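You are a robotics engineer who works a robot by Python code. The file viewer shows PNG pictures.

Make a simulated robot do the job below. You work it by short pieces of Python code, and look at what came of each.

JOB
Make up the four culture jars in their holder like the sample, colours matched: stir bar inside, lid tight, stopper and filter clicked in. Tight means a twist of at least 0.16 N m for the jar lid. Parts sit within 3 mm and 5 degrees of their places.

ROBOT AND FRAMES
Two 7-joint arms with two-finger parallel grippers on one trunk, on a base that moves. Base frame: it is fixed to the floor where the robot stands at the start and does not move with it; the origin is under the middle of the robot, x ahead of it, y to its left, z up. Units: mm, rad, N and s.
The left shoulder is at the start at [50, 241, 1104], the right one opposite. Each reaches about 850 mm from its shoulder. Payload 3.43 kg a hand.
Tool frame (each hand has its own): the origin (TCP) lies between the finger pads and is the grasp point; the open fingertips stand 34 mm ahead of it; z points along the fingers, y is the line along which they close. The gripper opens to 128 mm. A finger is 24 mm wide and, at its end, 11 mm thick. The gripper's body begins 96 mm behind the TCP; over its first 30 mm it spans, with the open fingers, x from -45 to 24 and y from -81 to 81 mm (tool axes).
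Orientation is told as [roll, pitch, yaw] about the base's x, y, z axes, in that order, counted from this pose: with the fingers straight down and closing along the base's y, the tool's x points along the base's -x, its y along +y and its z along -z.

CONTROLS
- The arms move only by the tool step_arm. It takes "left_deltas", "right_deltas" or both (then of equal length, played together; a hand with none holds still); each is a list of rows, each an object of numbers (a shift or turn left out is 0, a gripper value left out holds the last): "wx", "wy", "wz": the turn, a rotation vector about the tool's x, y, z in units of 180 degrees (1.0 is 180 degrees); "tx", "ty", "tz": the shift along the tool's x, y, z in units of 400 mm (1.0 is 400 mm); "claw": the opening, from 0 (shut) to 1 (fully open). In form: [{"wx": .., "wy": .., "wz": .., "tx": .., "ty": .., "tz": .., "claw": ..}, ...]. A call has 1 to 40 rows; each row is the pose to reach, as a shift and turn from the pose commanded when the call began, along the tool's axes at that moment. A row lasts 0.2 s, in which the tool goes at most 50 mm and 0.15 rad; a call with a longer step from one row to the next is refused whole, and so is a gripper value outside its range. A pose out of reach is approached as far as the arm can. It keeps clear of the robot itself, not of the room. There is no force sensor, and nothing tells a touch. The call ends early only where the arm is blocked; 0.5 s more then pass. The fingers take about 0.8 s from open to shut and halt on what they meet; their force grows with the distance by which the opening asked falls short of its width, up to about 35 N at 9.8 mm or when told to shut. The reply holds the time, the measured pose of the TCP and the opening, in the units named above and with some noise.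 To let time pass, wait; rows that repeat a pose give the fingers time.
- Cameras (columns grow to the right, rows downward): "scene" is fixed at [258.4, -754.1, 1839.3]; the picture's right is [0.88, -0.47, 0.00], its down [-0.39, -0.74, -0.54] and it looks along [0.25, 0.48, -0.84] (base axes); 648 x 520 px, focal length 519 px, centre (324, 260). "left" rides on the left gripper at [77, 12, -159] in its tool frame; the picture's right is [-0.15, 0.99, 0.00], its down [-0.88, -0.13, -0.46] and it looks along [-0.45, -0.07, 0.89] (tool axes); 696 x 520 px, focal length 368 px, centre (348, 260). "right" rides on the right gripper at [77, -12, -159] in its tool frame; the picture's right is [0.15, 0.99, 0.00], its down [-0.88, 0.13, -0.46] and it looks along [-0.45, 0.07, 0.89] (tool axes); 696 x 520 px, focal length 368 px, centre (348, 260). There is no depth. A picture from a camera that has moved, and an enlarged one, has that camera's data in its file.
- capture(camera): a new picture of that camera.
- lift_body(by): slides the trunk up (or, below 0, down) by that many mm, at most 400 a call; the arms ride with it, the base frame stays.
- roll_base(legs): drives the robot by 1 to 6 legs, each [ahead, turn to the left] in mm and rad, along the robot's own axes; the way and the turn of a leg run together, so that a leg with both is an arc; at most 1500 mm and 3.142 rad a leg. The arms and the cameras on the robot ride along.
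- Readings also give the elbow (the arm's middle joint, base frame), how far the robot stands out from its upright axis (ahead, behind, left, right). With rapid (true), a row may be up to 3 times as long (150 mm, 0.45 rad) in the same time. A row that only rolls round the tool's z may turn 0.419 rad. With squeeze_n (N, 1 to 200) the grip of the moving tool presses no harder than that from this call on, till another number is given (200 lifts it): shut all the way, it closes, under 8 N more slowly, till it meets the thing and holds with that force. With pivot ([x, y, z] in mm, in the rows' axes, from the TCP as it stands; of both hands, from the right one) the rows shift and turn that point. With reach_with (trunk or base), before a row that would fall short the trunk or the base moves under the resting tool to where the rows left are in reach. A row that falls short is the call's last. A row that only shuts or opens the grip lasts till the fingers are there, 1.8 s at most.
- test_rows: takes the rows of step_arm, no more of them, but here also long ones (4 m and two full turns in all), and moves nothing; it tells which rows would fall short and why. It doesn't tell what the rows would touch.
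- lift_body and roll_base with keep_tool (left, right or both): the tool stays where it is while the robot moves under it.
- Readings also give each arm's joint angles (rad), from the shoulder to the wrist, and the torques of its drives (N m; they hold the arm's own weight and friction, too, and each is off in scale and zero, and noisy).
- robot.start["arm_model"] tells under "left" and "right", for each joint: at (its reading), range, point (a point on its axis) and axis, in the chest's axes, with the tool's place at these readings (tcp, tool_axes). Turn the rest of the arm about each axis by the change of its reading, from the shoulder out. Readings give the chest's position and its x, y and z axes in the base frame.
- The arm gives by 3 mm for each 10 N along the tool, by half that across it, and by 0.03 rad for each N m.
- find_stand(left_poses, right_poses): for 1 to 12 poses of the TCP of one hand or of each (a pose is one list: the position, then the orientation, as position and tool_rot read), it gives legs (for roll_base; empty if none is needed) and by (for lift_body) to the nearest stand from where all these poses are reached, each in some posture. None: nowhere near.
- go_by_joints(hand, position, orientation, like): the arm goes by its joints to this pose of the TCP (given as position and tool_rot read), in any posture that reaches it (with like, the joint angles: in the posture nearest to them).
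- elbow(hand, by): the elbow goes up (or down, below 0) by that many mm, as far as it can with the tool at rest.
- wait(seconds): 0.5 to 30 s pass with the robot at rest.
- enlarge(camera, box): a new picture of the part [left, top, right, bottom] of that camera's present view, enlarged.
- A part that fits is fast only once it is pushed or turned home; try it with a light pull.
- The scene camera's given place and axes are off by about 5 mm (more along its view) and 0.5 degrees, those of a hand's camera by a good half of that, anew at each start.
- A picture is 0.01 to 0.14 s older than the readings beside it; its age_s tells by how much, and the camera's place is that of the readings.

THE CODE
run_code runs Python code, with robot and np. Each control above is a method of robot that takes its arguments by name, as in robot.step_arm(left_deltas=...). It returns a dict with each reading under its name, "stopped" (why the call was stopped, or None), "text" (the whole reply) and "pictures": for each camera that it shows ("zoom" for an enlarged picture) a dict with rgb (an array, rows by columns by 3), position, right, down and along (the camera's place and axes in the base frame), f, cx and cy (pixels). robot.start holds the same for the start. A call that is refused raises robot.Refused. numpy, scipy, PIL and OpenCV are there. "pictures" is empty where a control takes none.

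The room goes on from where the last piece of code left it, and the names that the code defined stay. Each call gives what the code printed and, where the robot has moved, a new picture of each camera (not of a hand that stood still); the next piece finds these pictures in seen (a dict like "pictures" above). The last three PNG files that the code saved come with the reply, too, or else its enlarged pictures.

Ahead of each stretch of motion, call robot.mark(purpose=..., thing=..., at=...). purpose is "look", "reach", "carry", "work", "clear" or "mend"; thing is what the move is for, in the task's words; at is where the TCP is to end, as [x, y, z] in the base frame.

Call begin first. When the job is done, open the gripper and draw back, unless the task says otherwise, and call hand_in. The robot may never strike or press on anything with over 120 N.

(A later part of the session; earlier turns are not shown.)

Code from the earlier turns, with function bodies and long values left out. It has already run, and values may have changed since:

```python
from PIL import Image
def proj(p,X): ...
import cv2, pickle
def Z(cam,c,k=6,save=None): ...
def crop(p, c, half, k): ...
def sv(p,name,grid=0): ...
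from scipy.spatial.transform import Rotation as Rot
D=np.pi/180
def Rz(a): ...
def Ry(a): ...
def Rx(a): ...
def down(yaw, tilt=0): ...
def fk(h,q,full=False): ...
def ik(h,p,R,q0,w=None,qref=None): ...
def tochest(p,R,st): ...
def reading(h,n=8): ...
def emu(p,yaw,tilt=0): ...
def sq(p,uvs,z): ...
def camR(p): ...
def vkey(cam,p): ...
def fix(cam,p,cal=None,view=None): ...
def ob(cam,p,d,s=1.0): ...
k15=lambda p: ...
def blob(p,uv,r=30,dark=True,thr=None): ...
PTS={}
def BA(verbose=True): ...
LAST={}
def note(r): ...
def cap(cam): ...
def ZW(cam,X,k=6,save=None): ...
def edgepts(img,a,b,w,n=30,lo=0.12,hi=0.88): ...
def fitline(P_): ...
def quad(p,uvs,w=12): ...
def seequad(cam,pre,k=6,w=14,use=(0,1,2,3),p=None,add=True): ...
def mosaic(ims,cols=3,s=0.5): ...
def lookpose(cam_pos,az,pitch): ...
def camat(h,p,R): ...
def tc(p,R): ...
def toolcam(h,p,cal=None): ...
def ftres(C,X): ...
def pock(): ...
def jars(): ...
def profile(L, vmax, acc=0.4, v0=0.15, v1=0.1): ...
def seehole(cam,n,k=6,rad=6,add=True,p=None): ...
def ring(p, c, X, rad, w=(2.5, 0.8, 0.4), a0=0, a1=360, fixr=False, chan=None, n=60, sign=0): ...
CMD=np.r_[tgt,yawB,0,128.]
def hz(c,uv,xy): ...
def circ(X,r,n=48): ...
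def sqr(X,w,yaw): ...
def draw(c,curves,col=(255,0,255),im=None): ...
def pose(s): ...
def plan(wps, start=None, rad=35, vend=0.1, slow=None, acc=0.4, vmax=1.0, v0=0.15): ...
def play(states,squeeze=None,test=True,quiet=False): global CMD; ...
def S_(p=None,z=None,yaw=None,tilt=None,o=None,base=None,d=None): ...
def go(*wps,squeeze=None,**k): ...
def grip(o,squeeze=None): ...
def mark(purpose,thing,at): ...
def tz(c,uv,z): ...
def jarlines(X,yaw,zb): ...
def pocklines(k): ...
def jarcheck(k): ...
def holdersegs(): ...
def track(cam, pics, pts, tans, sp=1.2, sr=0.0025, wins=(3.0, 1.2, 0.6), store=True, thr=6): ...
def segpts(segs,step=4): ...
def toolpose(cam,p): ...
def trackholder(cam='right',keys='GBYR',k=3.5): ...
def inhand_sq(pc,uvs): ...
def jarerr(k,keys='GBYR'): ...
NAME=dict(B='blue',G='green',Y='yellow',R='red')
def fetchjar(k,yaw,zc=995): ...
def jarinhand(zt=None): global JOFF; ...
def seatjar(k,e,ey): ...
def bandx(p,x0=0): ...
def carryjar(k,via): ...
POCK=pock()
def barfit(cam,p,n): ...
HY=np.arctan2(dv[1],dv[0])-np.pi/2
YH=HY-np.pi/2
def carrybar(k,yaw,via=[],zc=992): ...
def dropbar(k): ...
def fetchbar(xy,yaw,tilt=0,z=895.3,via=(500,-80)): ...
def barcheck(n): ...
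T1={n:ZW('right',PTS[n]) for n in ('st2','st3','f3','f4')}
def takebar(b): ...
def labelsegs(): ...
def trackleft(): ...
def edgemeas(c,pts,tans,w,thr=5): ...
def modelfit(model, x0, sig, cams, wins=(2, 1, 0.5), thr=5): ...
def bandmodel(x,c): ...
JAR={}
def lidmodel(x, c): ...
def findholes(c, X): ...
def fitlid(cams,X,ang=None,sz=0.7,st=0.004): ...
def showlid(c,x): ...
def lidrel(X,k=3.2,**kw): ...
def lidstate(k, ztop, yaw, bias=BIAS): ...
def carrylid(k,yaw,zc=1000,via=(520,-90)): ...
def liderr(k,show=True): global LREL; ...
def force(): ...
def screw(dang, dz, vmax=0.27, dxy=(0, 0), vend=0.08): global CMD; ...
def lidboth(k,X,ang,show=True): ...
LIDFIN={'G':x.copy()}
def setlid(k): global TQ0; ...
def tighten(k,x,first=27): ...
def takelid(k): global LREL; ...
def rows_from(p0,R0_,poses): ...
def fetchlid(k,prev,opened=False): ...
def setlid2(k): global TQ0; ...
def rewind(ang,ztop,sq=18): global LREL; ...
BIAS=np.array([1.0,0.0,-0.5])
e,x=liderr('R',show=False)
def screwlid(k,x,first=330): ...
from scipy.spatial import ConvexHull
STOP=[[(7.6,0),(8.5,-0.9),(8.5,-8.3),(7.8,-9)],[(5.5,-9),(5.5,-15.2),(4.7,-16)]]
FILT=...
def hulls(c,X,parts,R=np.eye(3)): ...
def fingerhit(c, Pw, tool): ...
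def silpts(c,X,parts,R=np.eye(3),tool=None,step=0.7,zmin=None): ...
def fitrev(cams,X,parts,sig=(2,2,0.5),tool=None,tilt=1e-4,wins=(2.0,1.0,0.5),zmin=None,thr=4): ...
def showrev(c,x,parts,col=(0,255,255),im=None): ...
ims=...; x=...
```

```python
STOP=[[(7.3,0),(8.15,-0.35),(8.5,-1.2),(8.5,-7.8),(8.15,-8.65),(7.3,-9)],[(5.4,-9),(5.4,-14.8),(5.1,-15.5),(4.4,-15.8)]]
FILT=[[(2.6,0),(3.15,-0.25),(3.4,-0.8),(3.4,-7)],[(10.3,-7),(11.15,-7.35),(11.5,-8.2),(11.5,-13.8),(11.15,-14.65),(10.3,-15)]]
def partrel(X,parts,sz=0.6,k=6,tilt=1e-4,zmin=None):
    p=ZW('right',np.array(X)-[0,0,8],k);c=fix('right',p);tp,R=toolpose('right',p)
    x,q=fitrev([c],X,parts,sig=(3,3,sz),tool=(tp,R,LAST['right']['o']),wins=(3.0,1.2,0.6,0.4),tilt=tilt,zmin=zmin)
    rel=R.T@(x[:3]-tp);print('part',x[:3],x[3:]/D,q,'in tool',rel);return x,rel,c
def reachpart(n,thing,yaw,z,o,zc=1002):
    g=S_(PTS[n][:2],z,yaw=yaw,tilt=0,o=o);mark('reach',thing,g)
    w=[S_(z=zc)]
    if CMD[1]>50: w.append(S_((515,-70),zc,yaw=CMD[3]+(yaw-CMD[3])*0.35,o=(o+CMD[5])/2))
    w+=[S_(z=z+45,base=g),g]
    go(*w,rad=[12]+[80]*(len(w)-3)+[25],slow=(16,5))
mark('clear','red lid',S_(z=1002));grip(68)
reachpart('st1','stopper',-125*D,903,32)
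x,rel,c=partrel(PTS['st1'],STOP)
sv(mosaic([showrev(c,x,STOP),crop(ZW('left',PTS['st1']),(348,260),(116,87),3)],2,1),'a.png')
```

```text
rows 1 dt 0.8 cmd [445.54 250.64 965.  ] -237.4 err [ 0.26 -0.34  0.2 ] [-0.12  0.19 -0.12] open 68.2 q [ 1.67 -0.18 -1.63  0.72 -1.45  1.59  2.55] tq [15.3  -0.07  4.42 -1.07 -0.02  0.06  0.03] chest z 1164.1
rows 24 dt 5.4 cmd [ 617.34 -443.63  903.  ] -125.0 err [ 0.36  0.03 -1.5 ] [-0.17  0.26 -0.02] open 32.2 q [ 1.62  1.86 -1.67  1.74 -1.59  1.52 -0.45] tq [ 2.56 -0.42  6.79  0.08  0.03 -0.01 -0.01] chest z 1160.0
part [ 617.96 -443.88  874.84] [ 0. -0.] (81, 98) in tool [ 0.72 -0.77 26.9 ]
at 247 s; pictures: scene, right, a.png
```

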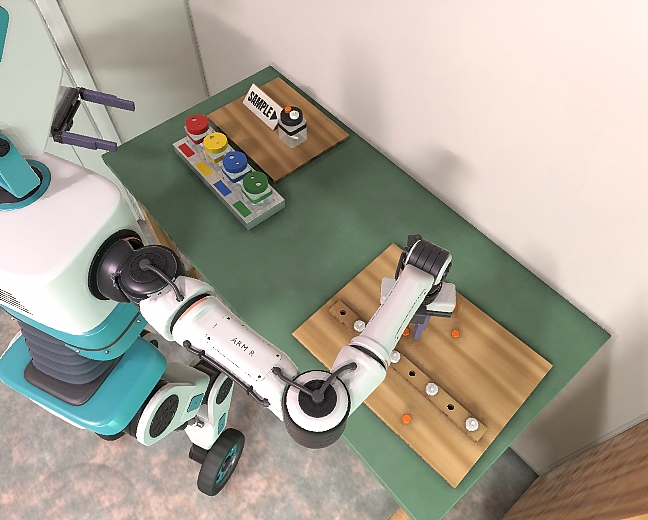

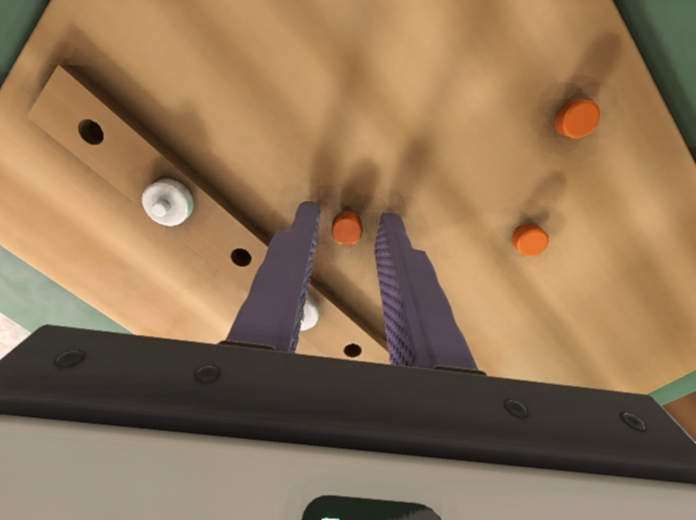

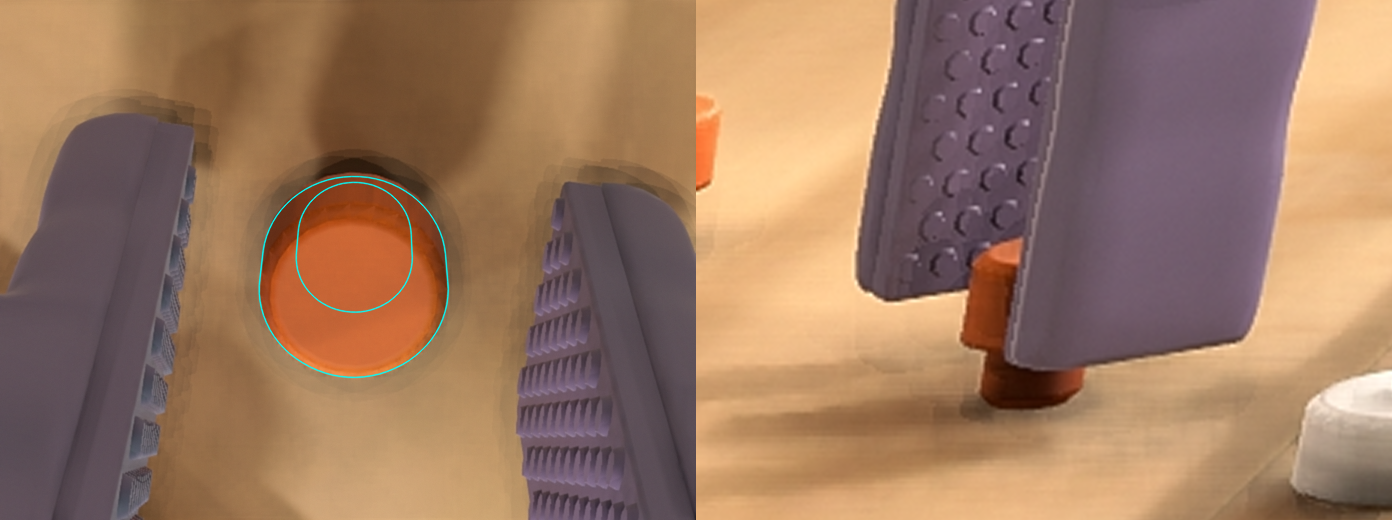

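```python
def takepart(n,parts,rel,zwant,sq=30):
    global PREL
    R=LAST['right']['R'];d=R@((rel-[0,0,zwant])*[0.6,0.8,0.8])
    if np.linalg.norm(d)>0.45: a=S_(d=d);play([a,S_(o=0,base=a)],squeeze=sq)
    else: grip(0,squeeze=sq)
    x,rel,c=partrel(PTS[n],parts,sz=0.5);PREL=rel.copy()
    sv(mosaic([showrev(c,x,parts),crop(ZW('left',PTS[n]),(348,260),(116,87),3)],2,1),'a.png')
takepart('st1',STOP,rel,26.8)
def lidfar(k,X=None):
    x0=LIDFIN[k] if X is None else X
    cl=fix('left',ZW('left',np.r_[x0[:2],940],6));cs=fix('scene',ZW('scene',x0[:3],6))
    def mod(x,c):
        P_,T=lidmodel(x,c)
        if c is cl:
            v=(c['position']-x[:3]);v[2]=0;v/=np.linalg.norm(v);A=np.arctan2(v[1],v[0])+np.linspace(-1.1,1.1,30)
            U=np.stack([np.cos(A),np.sin(A),0*A],1);Tn=np.stack([-np.sin(A),np.cos(A),0*A],1)
            return np.vstack([P_[:64],x[:3]-27.3*U]),np.vstack([T[:64],Tn])
        return P_,T
    x,q=modelfit(mod,np.r_[x0[:2],945.9,x0[3],0,0],[2,2,1,0.1,0.002,0.002],[cl,cs],wins=(1.6,0.8,0.4),thr=3)
    print(k,x[:3],'ang %.1f'%(x[3]/D),q,'vs pocket',(Rz(-HY)@(x[:3]-POCK[k]))[:2]);LIDFIN[k]=x
    return [showlid(cl,x),showlid(cs,x)]
trackleft();ims=[]
for k in 'GBYR': ims+=lidfar(k)
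sv(mosaic(ims,4),'b.png')
```

```text
rows 2 dt 1.2 cmd [ 617.08 -442.92  902.92] -125.0 err [ 0.12 -0.28 -0.92] [-0.12  0.23 -0.02] open 15.7 q [ 1.62  1.86 -1.67  1.73 -1.59  1.52 -0.45] tq [ 2.34 -0.91  6.8  -0.16 -0.07 -0.09  0.  ] chest z 1160.0
part [ 618.   -442.7   876.22] [ 0. -0.] (32, 44) in tool [ 0.1  -0.08 25.77]
track left shift [ 0.73  0.27 -0.18] turn [0.04 0.07 0.06] n 245 inl 245 rms 0.05
G [495.21  10.67 945.78] ang -440.7 (177, 205) vs pocket [0.26 0.14]
B [478.7   91.14 945.82] ang -258.0 (197, 213) vs pocket [0.23 0.17]
Y [462.21 171.61 945.87] ang -258.2 (216, 225) vs pocket [0.14 0.3 ]
R [445.78 251.95 945.9 ] ang -258.2 (204, 220) vs pocket [0.12 0.22]
at 248 s; pictures: scene, right, a.png, b.png
```

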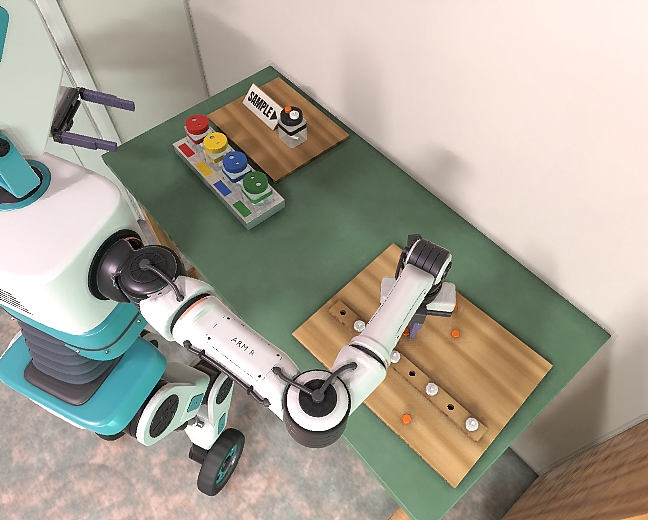

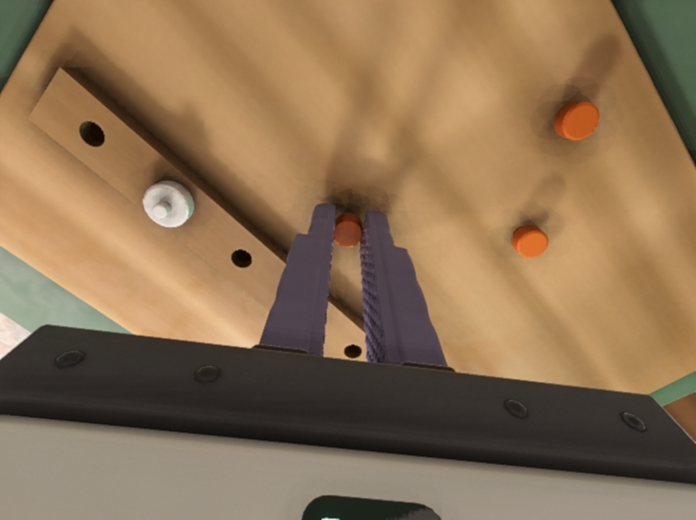

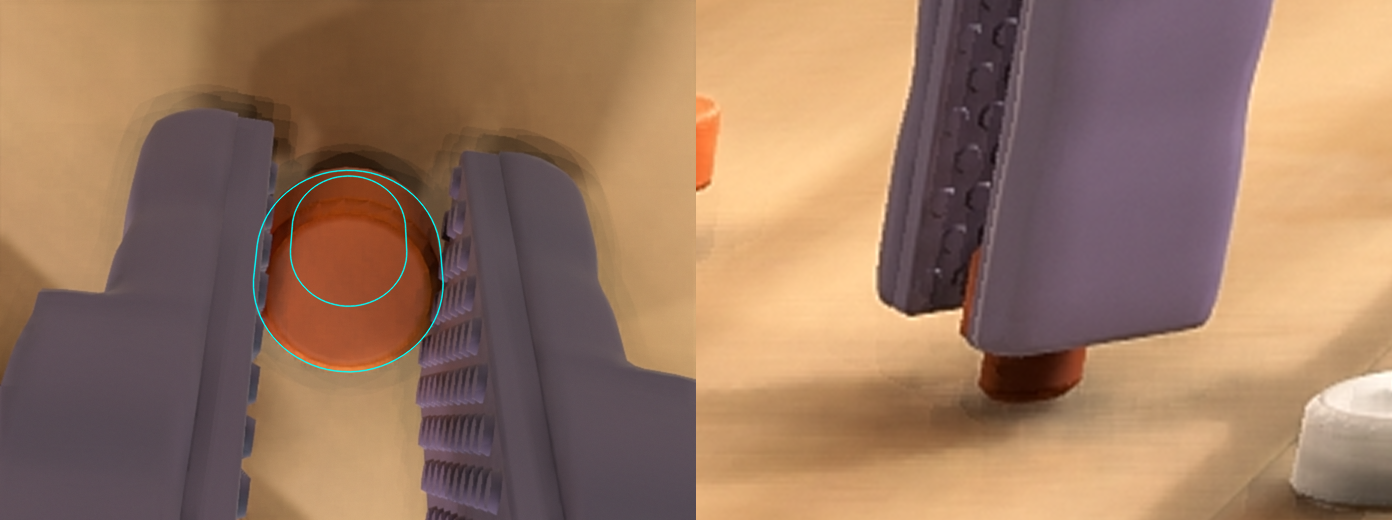

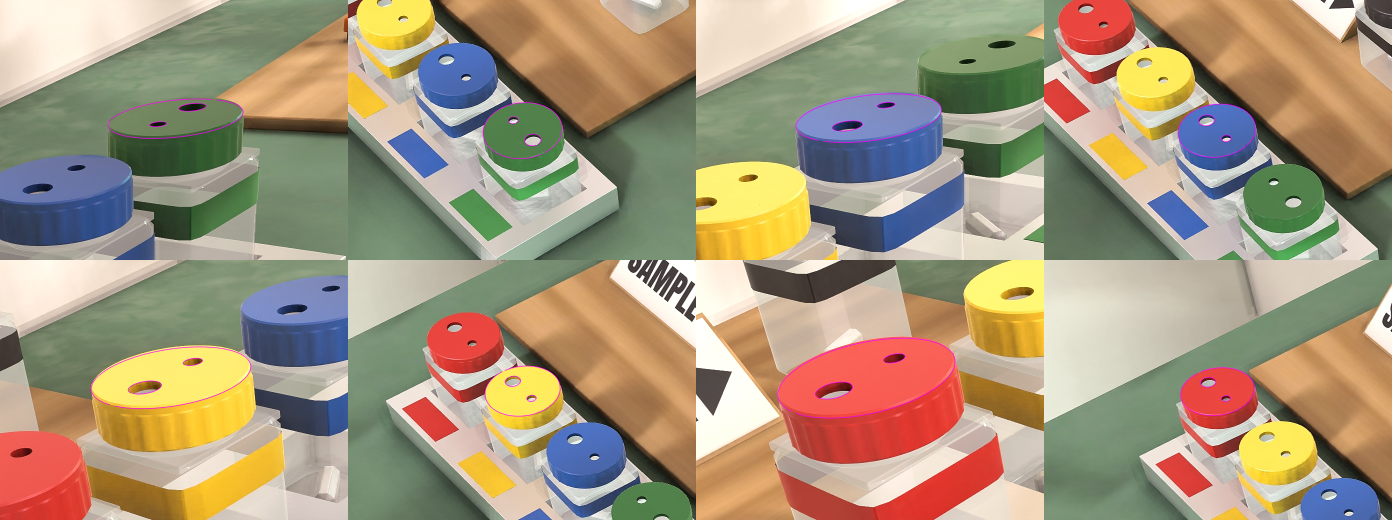

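```python
def hole(k,big):
    x=LIDFIN[k];return x[:3]+(13 if big else -12)*np.array([np.cos(x[3]),np.sin(x[3]),0])
def carrypart(k,big,plen,thing,zc=1008,hover=2.5):
    R=down(YH);t=S_(hole(k,big)+[0,0,plen+hover]-R@PREL-BIAS,yaw=YH);mark('carry',thing,S_(d=[0,0,-hover-5],base=t))
    go(S_(z=CMD[2]+40),S_((520,-90),zc,yaw=CMD[3]+(YH-CMD[3])*0.8),S_(z=zc,base=t),t,rad=[22,100,8],slow=(8,2.2))
PLACED={k:[] for k in 'GBYR'}
def blocked(c,Pw,objs):
    ok=np.ones(len(Pw),bool);U=proj(c,Pw)
    for X,parts in objs:
        for Q,H in hulls(c,X,parts):
            H=H.astype(np.float32);ok&=np.array([cv2.pointPolygonTest(H,(float(u[0]),float(u[1])),True)<-6 for u in U])
    return ~ok
def parterr(k,big,parts,plen,show=True,tiltsig=0.01):
    global PREL
    trackleft();p0=cap('right');tp,R=toolpose('right',p0);X=tp+R@PREL;tool=(tp,R,LAST['right']['o']);objs=[(X,parts)]+PLACED[k]
    cl=fix('left',ZW('left',hole(k,big)+[0,0,2],6));x0=LIDFIN[k]
    def lmod(x,c):
        P_,T=lidmodel(x,c);v=(c['position']-x0[:3]);v[2]=0;v/=np.linalg.norm(v);A=np.arctan2(v[1],v[0])+np.linspace(-1.3,1.3,40)
        U=np.stack([np.cos(A),np.sin(A),0*A],1);Tn=np.stack([-np.sin(A),np.cos(A),0*A],1)
        return np.vstack([P_[:64],x[:3]-27.3*U]),np.vstack([T[:64],Tn])
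    P0,_=lmod(x0,cl);keep=~(fingerhit(cl,P0,tool)|blocked(cl,P0,objs))
    xl,ql=modelfit(lambda x,c:[a[keep] for a in lmod(x,c)],x0,[.25,.25,.3,0.006,1e-4,1e-4],[cl],wins=(1.2,0.6,0.4),thr=3)
    pl_=ZW('right',xl[:3],3.2);cr=fix('right',pl_);P_,T=lidmodel(xl,cr);kp=~(fingerhit(cr,P_,tool)|blocked(cr,P_,objs))
    Pl,Tl=segpts(labelsegs(),5);kl=~fingerhit(cr,Pl,tool)
    pics=[pl_,ZW('right',POCK[k]-Rz(HY)@[45,0,0],3)]
    track('right',pics,np.vstack([P_[kp],P_[kp],Pl[kl]]),np.vstack([T[kp],T[kp],Tl[kl]]),wins=(2.5,1.0,0.5),thr=3)
    pr=Z('right',(348,225),6);cr=fix('right',pr);tp,R=toolpose('right',pr);tool=(tp,R,tool[2])
    x,q=fitrev([cl,cr],tp+R@PREL,parts,sig=(2,2,2),tool=tool,wins=(1.8,0.9,0.5,0.35),tilt=tiltsig,zmin=None)
    PREL=R.T@(x[:3]-tp)
    tip=x[:3]+Rot.from_rotvec([x[3],x[4],0]).apply([0,0,-plen]);h=xl[:3]+(13 if big else -12)*np.array([np.cos(xl[3]),np.sin(xl[3]),0]);e=tip-h
    print('lid moved',xl[:3]-x0[:3],ql,'| part',q,'tilt',x[3:]/D,'in tool',PREL,'| TIP-HOLE',e,'| tool-cmd',tp-CMD[:3])
    if show:
        rr=5.78 if big else 3.48
        sv(mosaic([draw(c,[circ(h,rr)],im=showrev(c,x,parts)) for c in (cl,cr)]+[cl,cr],2,1),'a.png')
    return e,x
PREL=np.array([0.5,-0.08,26.8]);BIAS=np.array([1.0,-0.2,-0.4])
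carrypart('G',True,15.8,'stopper')
e,x=parterr('G',True,STOP,15.8)
```

```text
rows 18 dt 4.0 cmd [496.49  -2.44 991.28] -78.5 err [0.71 0.54 0.12] [-0.02 -0.18 -0.1 ] open 15.7 q [ 1.72  0.73 -1.55  1.84 -1.43  1.66 -0.02] tq [11.69 -0.25  6.45 -0.86 -0.1  -0.06  0.01] chest z 1161.8
track left shift [ 0.76  0.27 -0.18] turn [0.05 0.07 0.06] n 245 inl 245 rms 0.05
track right shift [-0.52  0.99  0.83] turn [ 0.03 -0.03 -0.03] n 352 inl 312 rms 0.08
lid moved [0.   0.06 0.03] (79, 84) | part (60, 79) tilt [-0.57  0.26] in tool [ 0.02  0.04 26.86] | TIP-HOLE [1.34 0.19 3.19] | tool-cmd [2.18 0.64 0.38]
at 252 s; pictures: scene, right, a.png
```

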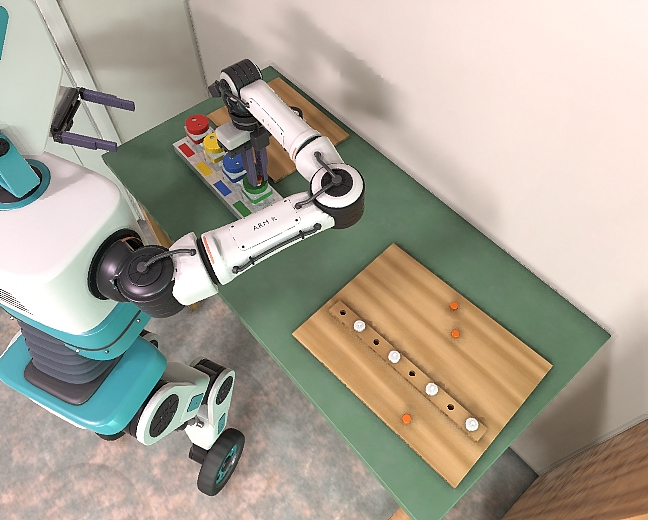

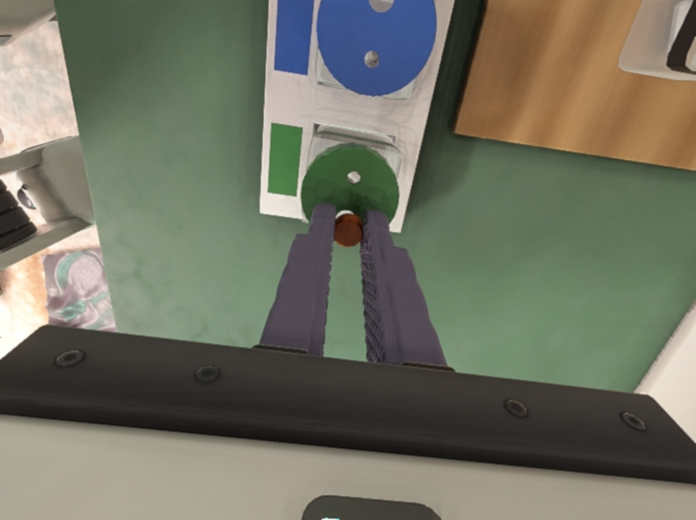

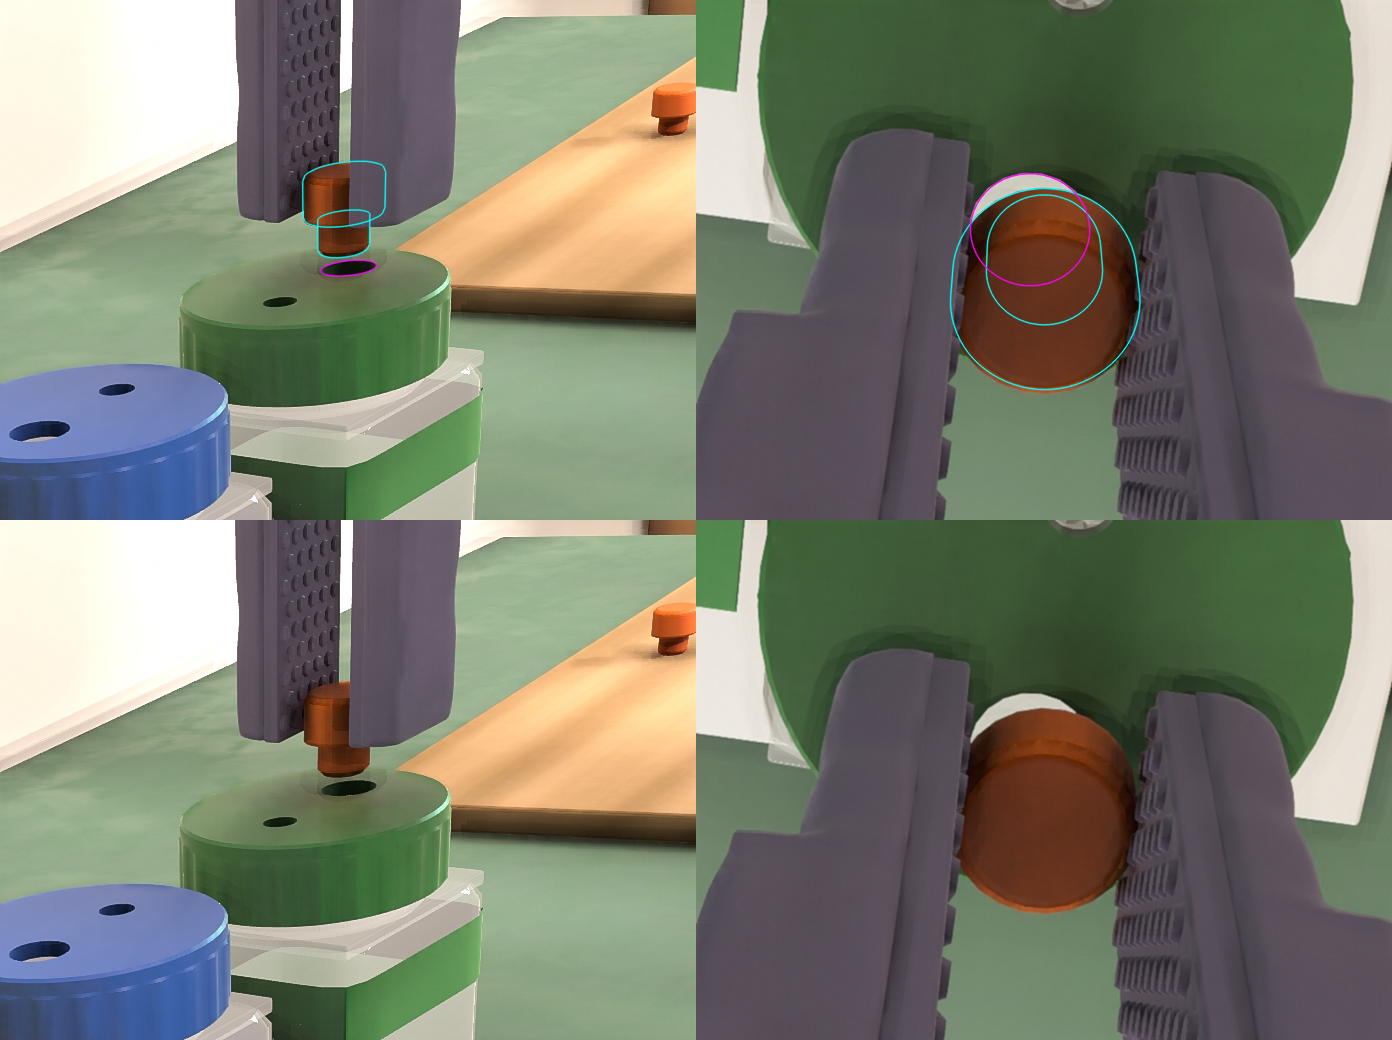

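```python
STOP=[[(7.6,0),(8.3,-0.25),(8.55,-0.9),(8.55,-8.2),(8.3,-8.8),(7.6,-9)],[(5.4,-9),(5.4,-14.8),(5.1,-15.5),(4.4,-15.8)]]
TQ0=LAST['right']['tq'].copy()
go(S_(d=[-0.8*e[0],-0.8*e[1],-(e[2]-1.2)]),vmax=0.02)
e,x=parterr('G',True,STOP,15.8,tiltsig=0.004)
```

```text
rows 3 dt 0.7 cmd [495.42  -2.59 989.28] -78.5 err [ 0.78 -0.41 -0.58] [-0.13 -0.2  -0.1 ] open 15.7 q [ 1.72  0.73 -1.55  1.85 -1.44  1.65 -0.02] tq [11.62  0.06  6.52 -0.62 -0.08 -0.02 -0.03] chest z 1161.8
track left shift [ 0.76  0.29 -0.19] turn [0.05 0.07 0.06] n 245 inl 245 rms 0.05
track right shift [ 0.64 -0.03  0.24] turn [-0.03 -0.   -0.01] n 316 inl 280 rms 0.08
lid moved [-0.03  0.07  0.04] (52, 57) | part (62, 80) tilt [ 0.11 -0.04] in tool [-0.62  0.12 27.92] | TIP-HOLE [ 0.06 -0.27 -0.5 ] | tool-cmd [ 1.62  0.81 -0.25]
at 253 s; pictures: scene, a.png
```

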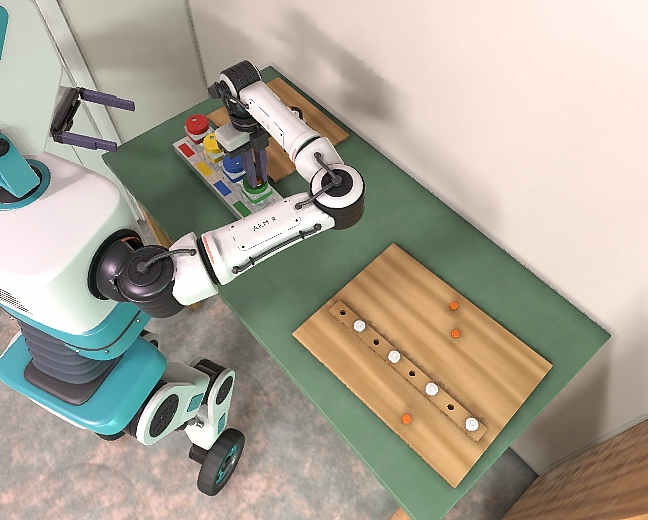

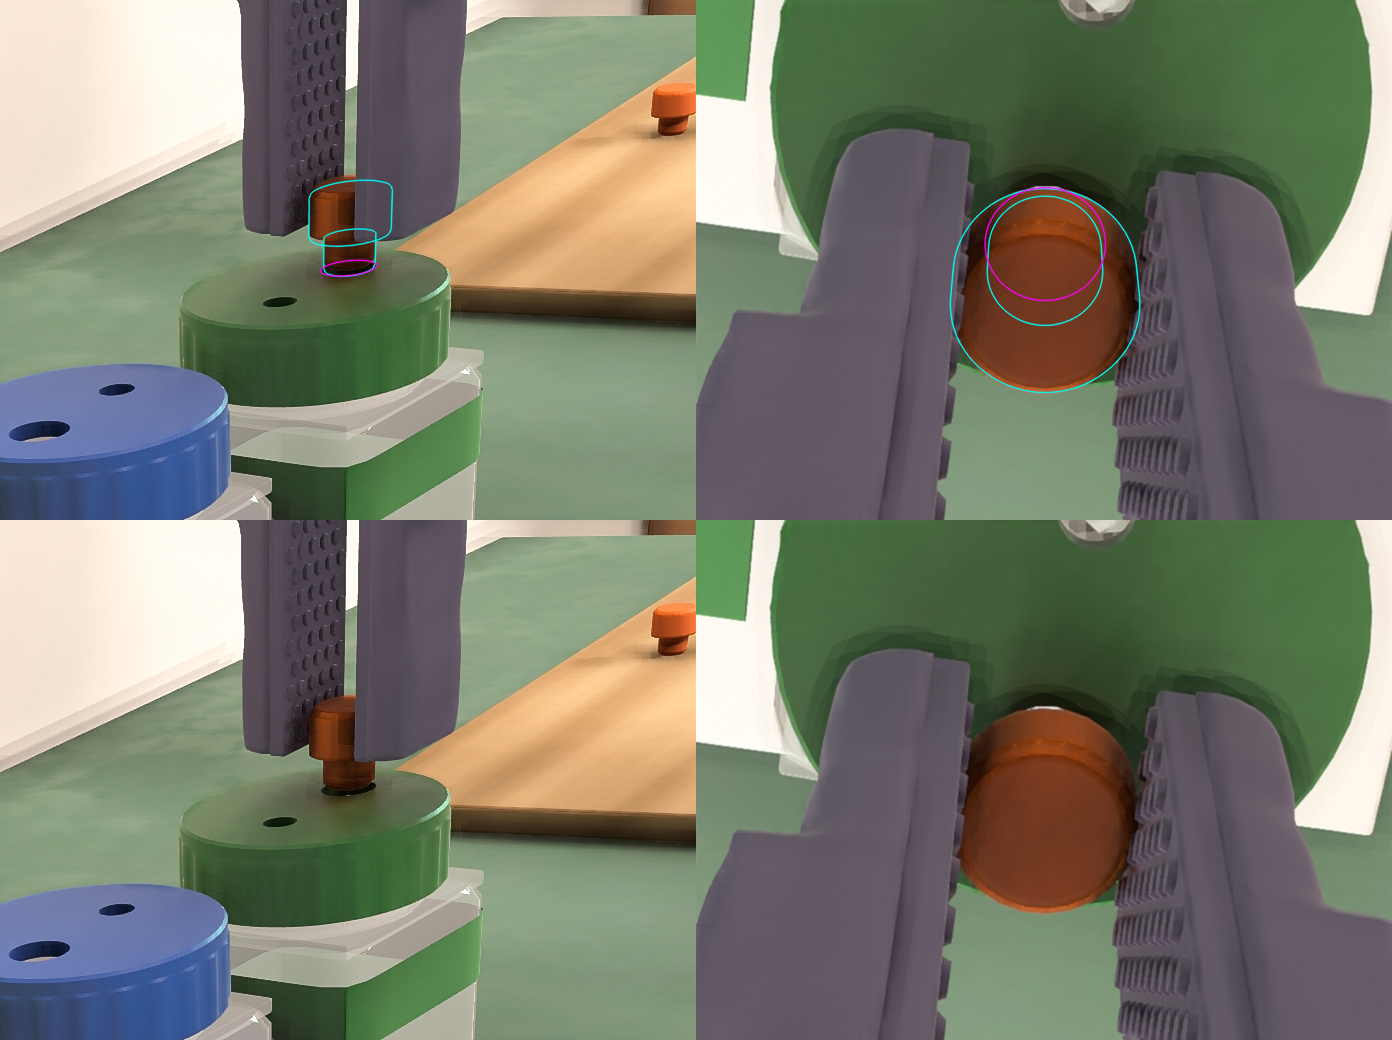

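```python
PREL=np.array([0.02,0.04,26.86])
mark('work','stopper',S_(d=[0,0,-9]))
def seatinfo(k,big,parts,plen):
    # where the hand and the part's head are, against the lid
    trackleft();p0=cap('right');tp,R=toolpose('right',p0);X=tp+R@PREL;tool=(tp,R,LAST['right']['o']);objs=[(X,parts)]+PLACED[k];x0=LIDFIN[k]
    cl=fix('left',ZW('left',hole(k,big)+[0,0,2],6))
    def lmod(x,c):
        P_,T=lidmodel(x,c);v=(c['position']-x0[:3]);v[2]=0;v/=np.linalg.norm(v);a0=np.arctan2(v[1],v[0]);A=a0+np.linspace(-1.4,1.4,40)
        U=np.stack([np.cos(A),np.sin(A),0*A],1);Tn=np.stack([-np.sin(A),np.cos(A),0*A],1)
        return np.vstack([P_[:64],x[:3]-27.3*U,x[:3]+28.1*U-[0,0,16]]),np.vstack([T[:64],Tn,Tn])
    P0,_=lmod(x0,cl);keep=~(fingerhit(cl,P0,tool)|blocked(cl,P0,objs))
    xl,ql=modelfit(lambda x,c:[a[keep] for a in lmod(x,c)],x0,[.3,.3,2,0.006,1e-4,1e-4],[cl],wins=(2.5,1.0,0.5),thr=3)
    pl_=ZW('right',xl[:3],3.2);cr=fix('right',pl_);P_,T=lidmodel(xl,cr);kp=~(fingerhit(cr,P_,tool)|blocked(cr,P_,objs))
    Pl,Tl=segpts(labelsegs(),5);kl=~fingerhit(cr,Pl,tool)
    track('right',[pl_,ZW('right',POCK[k]-Rz(HY)@[45,0,0],3)],np.vstack([P_[kp],P_[kp],Pl[kl]]),np.vstack([T[kp],T[kp],Tl[kl]]),wins=(2.5,1.0,0.5),thr=3)
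    pr=Z('right',(348,225),6);cr=fix('right',pr);tp,R=toolpose('right',pr);tool=(tp,R,tool[2])
    h=xl[:3]+(13 if big else -12)*np.array([np.cos(xl[3]),np.sin(xl[3]),0]);X=tp+R@PREL
    head=parts[:1] if big else parts[:2]
    x,q=fitrev([cl,cr],X,head,sig=(0.5,0.5,1.5),tool=tool,wins=(1.5,0.8,0.4),zmin=X[2]-(6 if big else 12))
    print('lid moved',xl[:3]-x0[:3],ql,'| by hand: top-hole',X-h,'| seen: top-hole',x[:3]-h,q,'| tool-cmd',tp-CMD[:3],'| F',force())
    sv(mosaic([crop(cl,(348,250),(174,130),2),cr],2,1),'a.png')
    return X-h,x[:3]-h,xl[:3]-x0[:3]
go(S_(d=[0,-0.1,-4]),vmax=0.035)
r_=seatinfo('G',True,STOP,15.8)
```

```text
rows 3 dt 0.8 cmd [495.42  -2.69 985.28] -78.5 err [1.18 0.49 0.22] [-0.02 -0.18 -0.1 ] open 15.7 q [ 1.71  0.74 -1.55  1.85 -1.44  1.65 -0.01] tq [11.55 -0.09  6.39 -0.98  0.03 -0.01 -0.04] chest z 1161.8
track left shift [ 0.79  0.31 -0.18] turn [0.05 0.07 0.06] n 245 inl 245 rms 0.05
track right shift [-0.27  0.6   0.13] turn [ 0.03 -0.01 -0.04] n 308 inl 264 rms 0.08
lid moved [ 0.01 -0.39  0.21] (73, 81) | by hand: top-hole [-0.29 -0.29 12.82] | seen: top-hole [-0.43 -0.29 13.45] (21, 21) | tool-cmd [ 1.62 -0.18  0.38] | F [0.39 0.29 0.  ]
at 254 s; pictures: scene, right, a.png
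```

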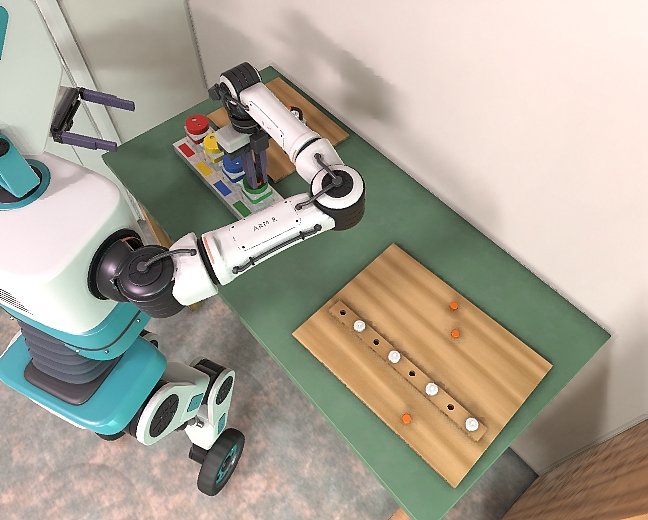

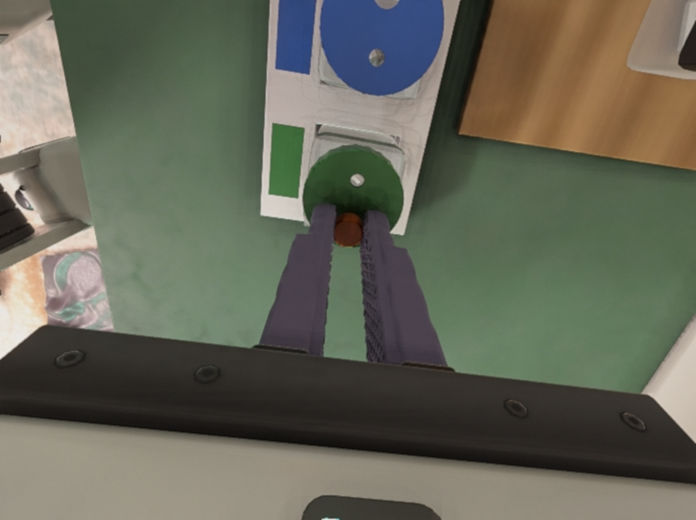

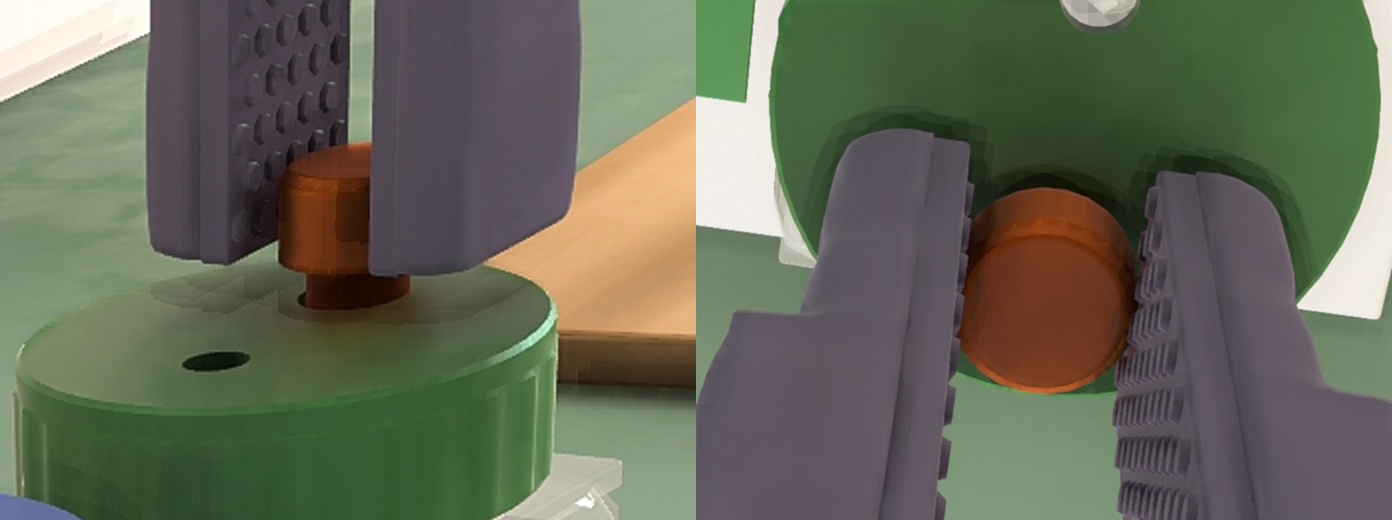

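```python
go(S_(d=[0.2,0.4,-7]),vmax=0.05)
r_=seatinfo('G',True,STOP,15.8)
```

```text
rows 4 dt 1.1 cmd [495.62  -2.29 978.28] -78.5 err [0.48 0.99 3.12] [-0.02 -0.18 -0.1 ] open 15.7 q [ 1.7   0.74 -1.56  1.85 -1.45  1.64 -0.01] tq [ 9.26 -1.43  4.54 -0.62  0.18 -0.08 -0.02] chest z 1162.0
track left shift [ 0.74  0.3  -0.17] turn [0.05 0.07 0.06] n 245 inl 245 rms 0.04
track right shift [-0.26 -0.37  0.3 ] turn [ 0.   -0.   -0.03] n 168 inl 102 rms 0.09
lid moved [-0.13 -0.32 -0.01] (68, 70) | by hand: top-hole [ 0.38 -1.83  8.9 ] | seen: top-hole [ 0.26 -1.89  9.48] (21, 21) | tool-cmd [ 1.96 -2.03  3.24] | F [1.06 0.04 6.02]
at 255 s; pictures: scene, right, a.png
```

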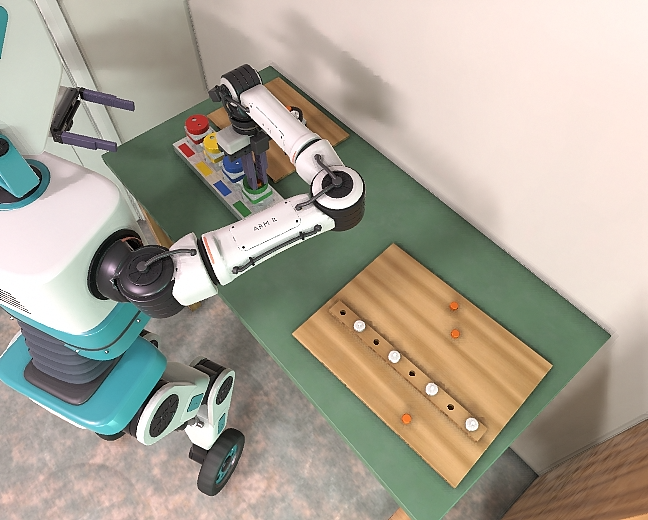

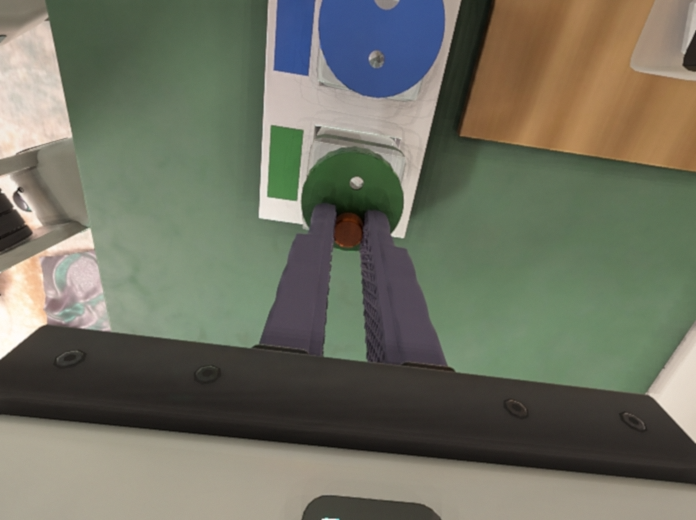

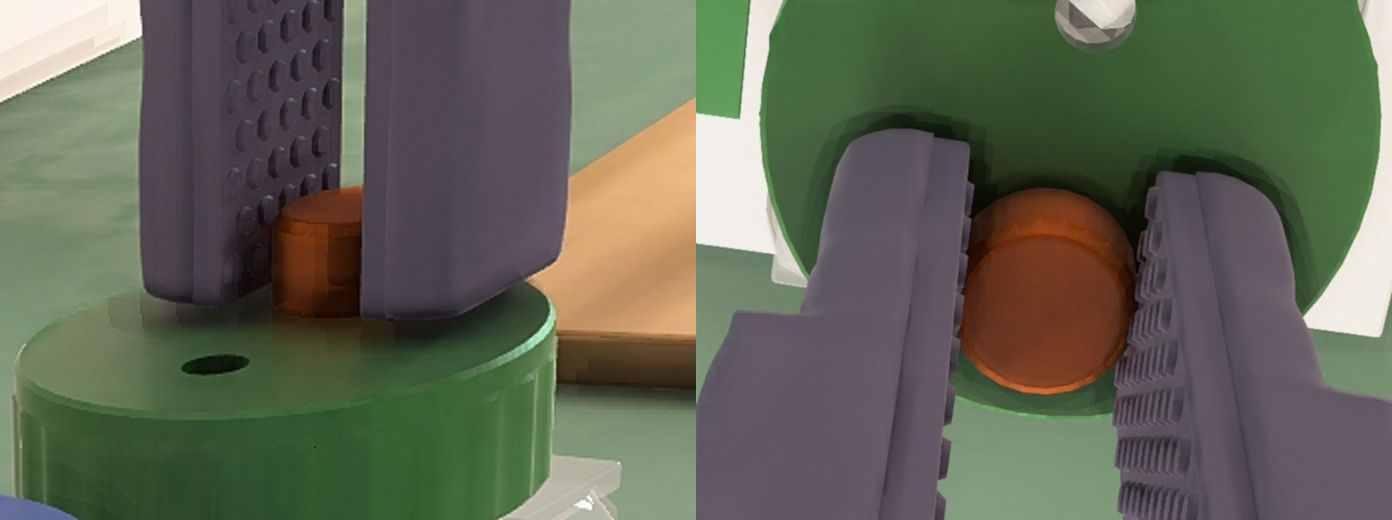

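```python
go(S_(d=[0,0,-3]),vmax=0.05)
r_=seatinfo('G',True,STOP,15.8);im1=np.array(Image.open('a.png'))
go(S_(d=[0,0,8.5]),vmax=0.07)
r_=seatinfo('G',True,STOP,15.8);im2=np.array(Image.open('a.png'))
sv(np.vstack([im1,im2]),'a.png')
```

```text
rows 2 dt 0.5 cmd [495.62  -2.29 975.28] -78.5 err [0.18 1.09 5.92] [ 0.09 -0.45 -0.15] open 15.7 q [ 1.7   0.73 -1.56  1.85 -1.46  1.64 -0.01] tq [ 6.57 -1.21  2.51  0.69  0.55 -0.53  0.04] chest z 1162.7
track left shift [ 0.76  0.22 -0.21] turn [0.04 0.07 0.07] n 245 inl 245 rms 0.04
track right shift [0.44 0.66 0.41] turn [ 0.08  0.17 -0.11] n 320 inl 276 rms 0.09
lid moved [-0.08 -0.27 -0.14] (67, 69) | by hand: top-hole [-0.12  0.35  9.29] | seen: top-hole [-0.21  0.29  9.88] (21, 21) | tool-cmd [1.44 0.14 6.5 ] | F [ 2.63 -1.24 13.32]
rows 3 dt 1.0 cmd [495.62  -2.29 983.78] -78.5 err [ 0.68  1.09 -1.98] [-0.02 -0.18 -0.04] open 15.7 q [ 1.7   0.73 -1.56  1.85 -1.45  1.64 -0.01] tq [12.77 -0.81  6.98 -1.04  0.09  0.07 -0.01] chest z 1161.8
track left shift [ 0.76  0.29 -0.26] turn [0.04 0.07 0.07] n 245 inl 245 rms 0.05
track right shift [-0.42  1.14  1.22] turn [ 0.04  0.14 -0.04] n 314 inl 272 rms 0.08
lid moved [ 0.12 -0.3   0.42] (66, 69) | by hand: top-hole [-0.03  0.33  9.07] | seen: top-hole [-0.14  0.28  9.72] (21, 21) | tool-cmd [ 1.85  0.1  -1.65] | F [ 0.6   0.59 -2.45]
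at 256 s; pictures: scene, a.png
```

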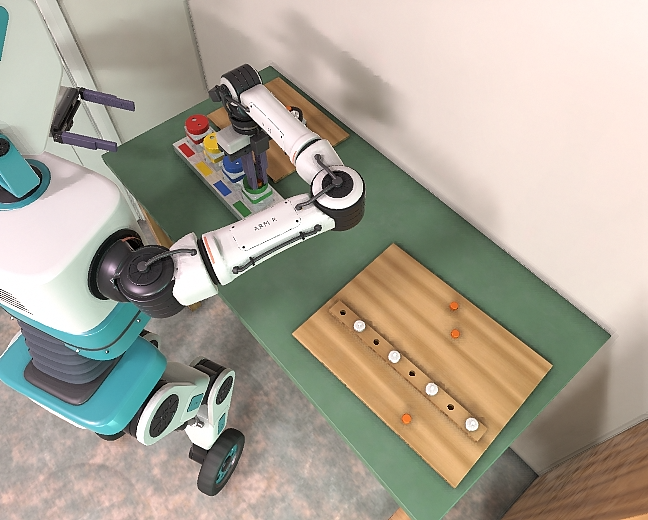

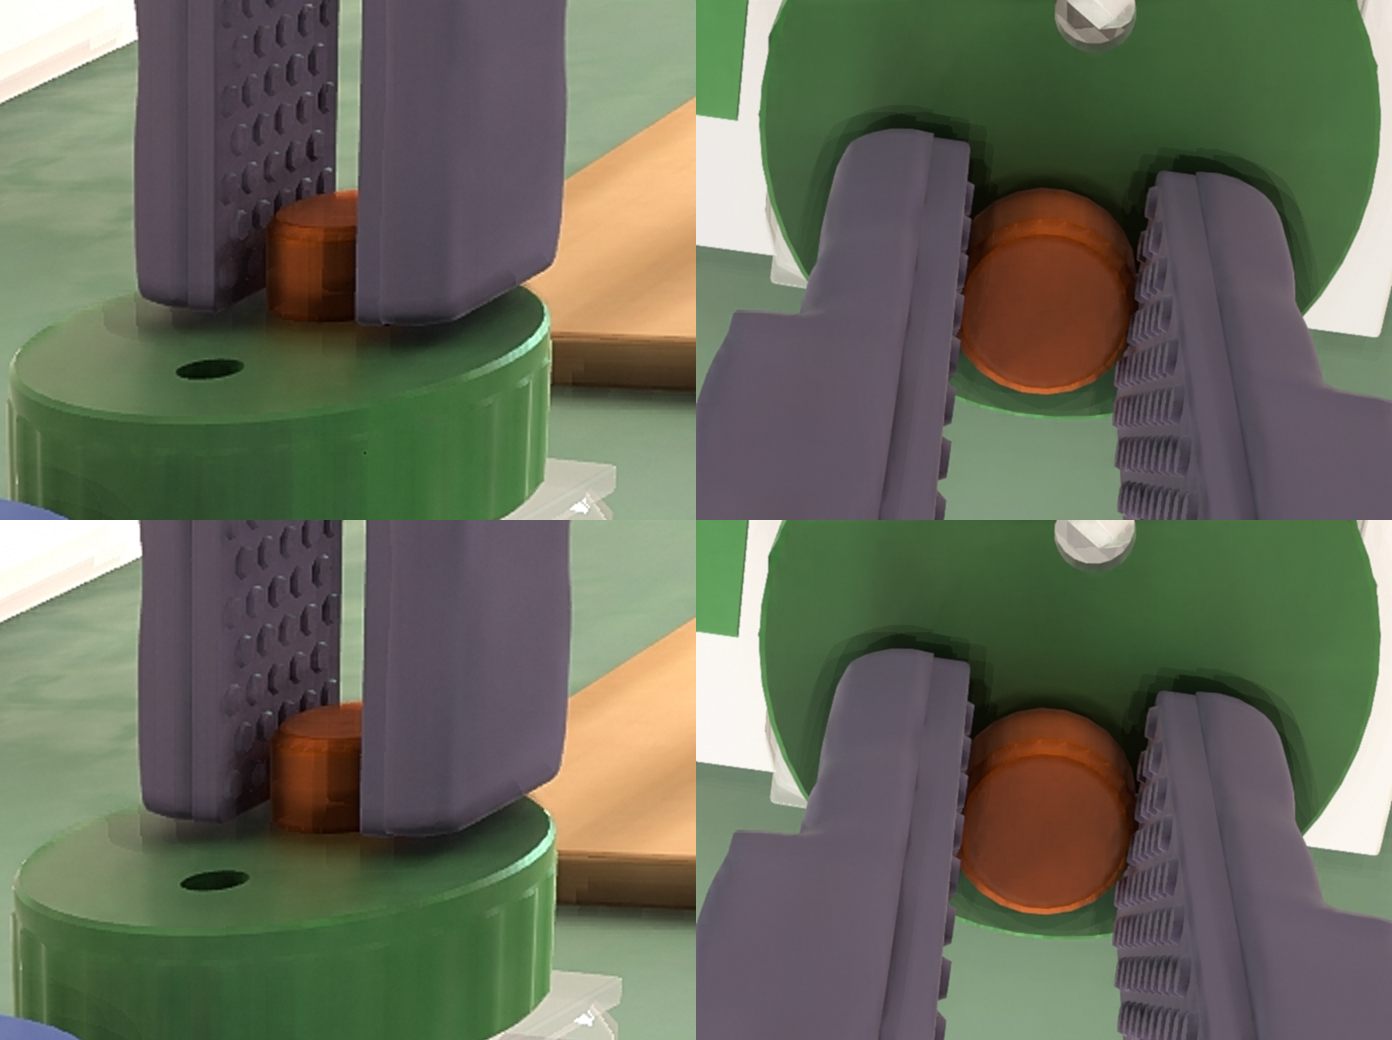

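```python
mark('clear','stopper',S_(z=1008));grip(26)
reachpart('st2','stopper',YH,902.3,32,zc=1008)
x,rel,c=partrel(PTS['st2'],STOP)
sv(mosaic([showrev(c,x,STOP),crop(ZW('left',PTS['st2']),(348,260),(116,87),3)],2,1),'a.png')
def seated(k,which=('st',),x0=None):
    # heights of the stopper's and filter's tops above the lid, from the left and scene cameras
    x0=LIDFIN[k] if x0 is None else x0
    cl=fix('left',ZW('left',x0[:3]+[0,0,0],6));cs=fix('scene',ZW('scene',x0[:3],6));dirn=np.array([np.cos(x0[3]),np.sin(x0[3]),0])
    objs=([(x0[:3]+13*dirn+[0,0,9],STOP[:1])] if 'st' in which else [])+([(x0[:3]-12*dirn+[0,0,15],FILT[:2])] if 'f' in which else [])
    def lmod(x,c):
        P_,T=lidmodel(x,c)
        if c is cs: return P_[64:],T[64:]
        v=(c['position']-x0[:3]);v[2]=0;v/=np.linalg.norm(v);A=np.arctan2(v[1],v[0])+np.linspace(-1.4,1.4,40)
        U=np.stack([np.cos(A),np.sin(A),0*A],1);Tn=np.stack([-np.sin(A),np.cos(A),0*A],1)
        return np.vstack([x[:3]-27.3*U,x[:3]+28.1*U-[0,0,16]]),np.vstack([Tn,Tn])
    keep={id(c):~blocked(c,lmod(x0,c)[0],objs) for c in (cl,cs)}
    xl,ql=modelfit(lambda x,c:[a[keep[id(c)]] for a in lmod(x,c)],x0,[2,2,2,1e-4,1e-4,1e-4],[cl,cs],wins=(2,1.0,0.5),thr=3)
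    out={};il,is_=cl['rgb'].copy(),cs['rgb'].copy()
    for (X,parts),n in zip(objs,which):
        x,q=fitrev([cl,cs],X+xl[:3]-x0[:3],parts,sig=(1.5,1.5,1.5),wins=(1.5,0.8,0.4),tilt=0.01)
        d=x[:3]-xl[:3];out[n]=d;print(k,n,'above lid %.2f'%d[2],'radial %.2f'%np.linalg.norm(d[:2]),'az %.1f'%(np.arctan2(d[1],d[0])/D),'tilt',x[3:]/D,q,'lid',xl[:3],ql)
        il=showrev(cl,x,parts,im=il);is_=showrev(cs,x,parts,im=is_)
    return [crop(cl,(348,240),(174,130),2),il]
trackleft()
SAMP=np.r_[665.6,168.1,944.9,101.8*D,0,0]
ims=seated('S',('st','f'),SAMP)+seated('G')
sv(mosaic(ims,2,1),'b.png')
```

```text
rows 1 dt 0.7 cmd [495.62  -2.29 983.78] -78.5 err [ 0.68  0.79 -0.48] [ 0.   -0.29  0.08] open 25.7 q [ 1.71  0.73 -1.55  1.85 -1.45  1.64 -0.01] tq [11.49 -0.02  6.52 -1.02  0.04 -0.02 -0.05] chest z 1161.9
rows 19 dt 4.3 cmd [ 740.09 -441.92  902.3 ] -78.5 err [-0.69 -0.58 -1.1 ] [-0.07  0.04  0.08] open 31.5 q [ 1.44  1.47 -1.52  1.1  -1.55  1.49 -1.5 ] tq [ 6.19  1.96  6.03 -0.48  0.08 -0.07 -0.05] chest z 1166.2
part [ 741.42 -441.58  873.93] [0. 0.] (98, 98) in tool [ 1.04 -0.04 27.93]
track left shift [ 0.79  0.3  -0.14] turn [0.05 0.07 0.06] n 245 inl 245 rms 0.04
S st above lid 8.97 radial 13.04 az 101.8 tilt [-0.43 -0.12] (128, 190) lid [665.37 168.49 944.86] (99, 108)
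S f above lid 15.86 radial 12.29 az -78.9 tilt [ 0.9  -0.68] (160, 239) lid [665.37 168.49 944.86] (99, 108)
G st above lid 8.87 radial 13.19 az -80.4 tilt [-0.74 -0.43] (148, 201) lid [495.47  11.   945.88] (102, 124)
at 261 s; pictures: scene, right, a.png, b.png
```

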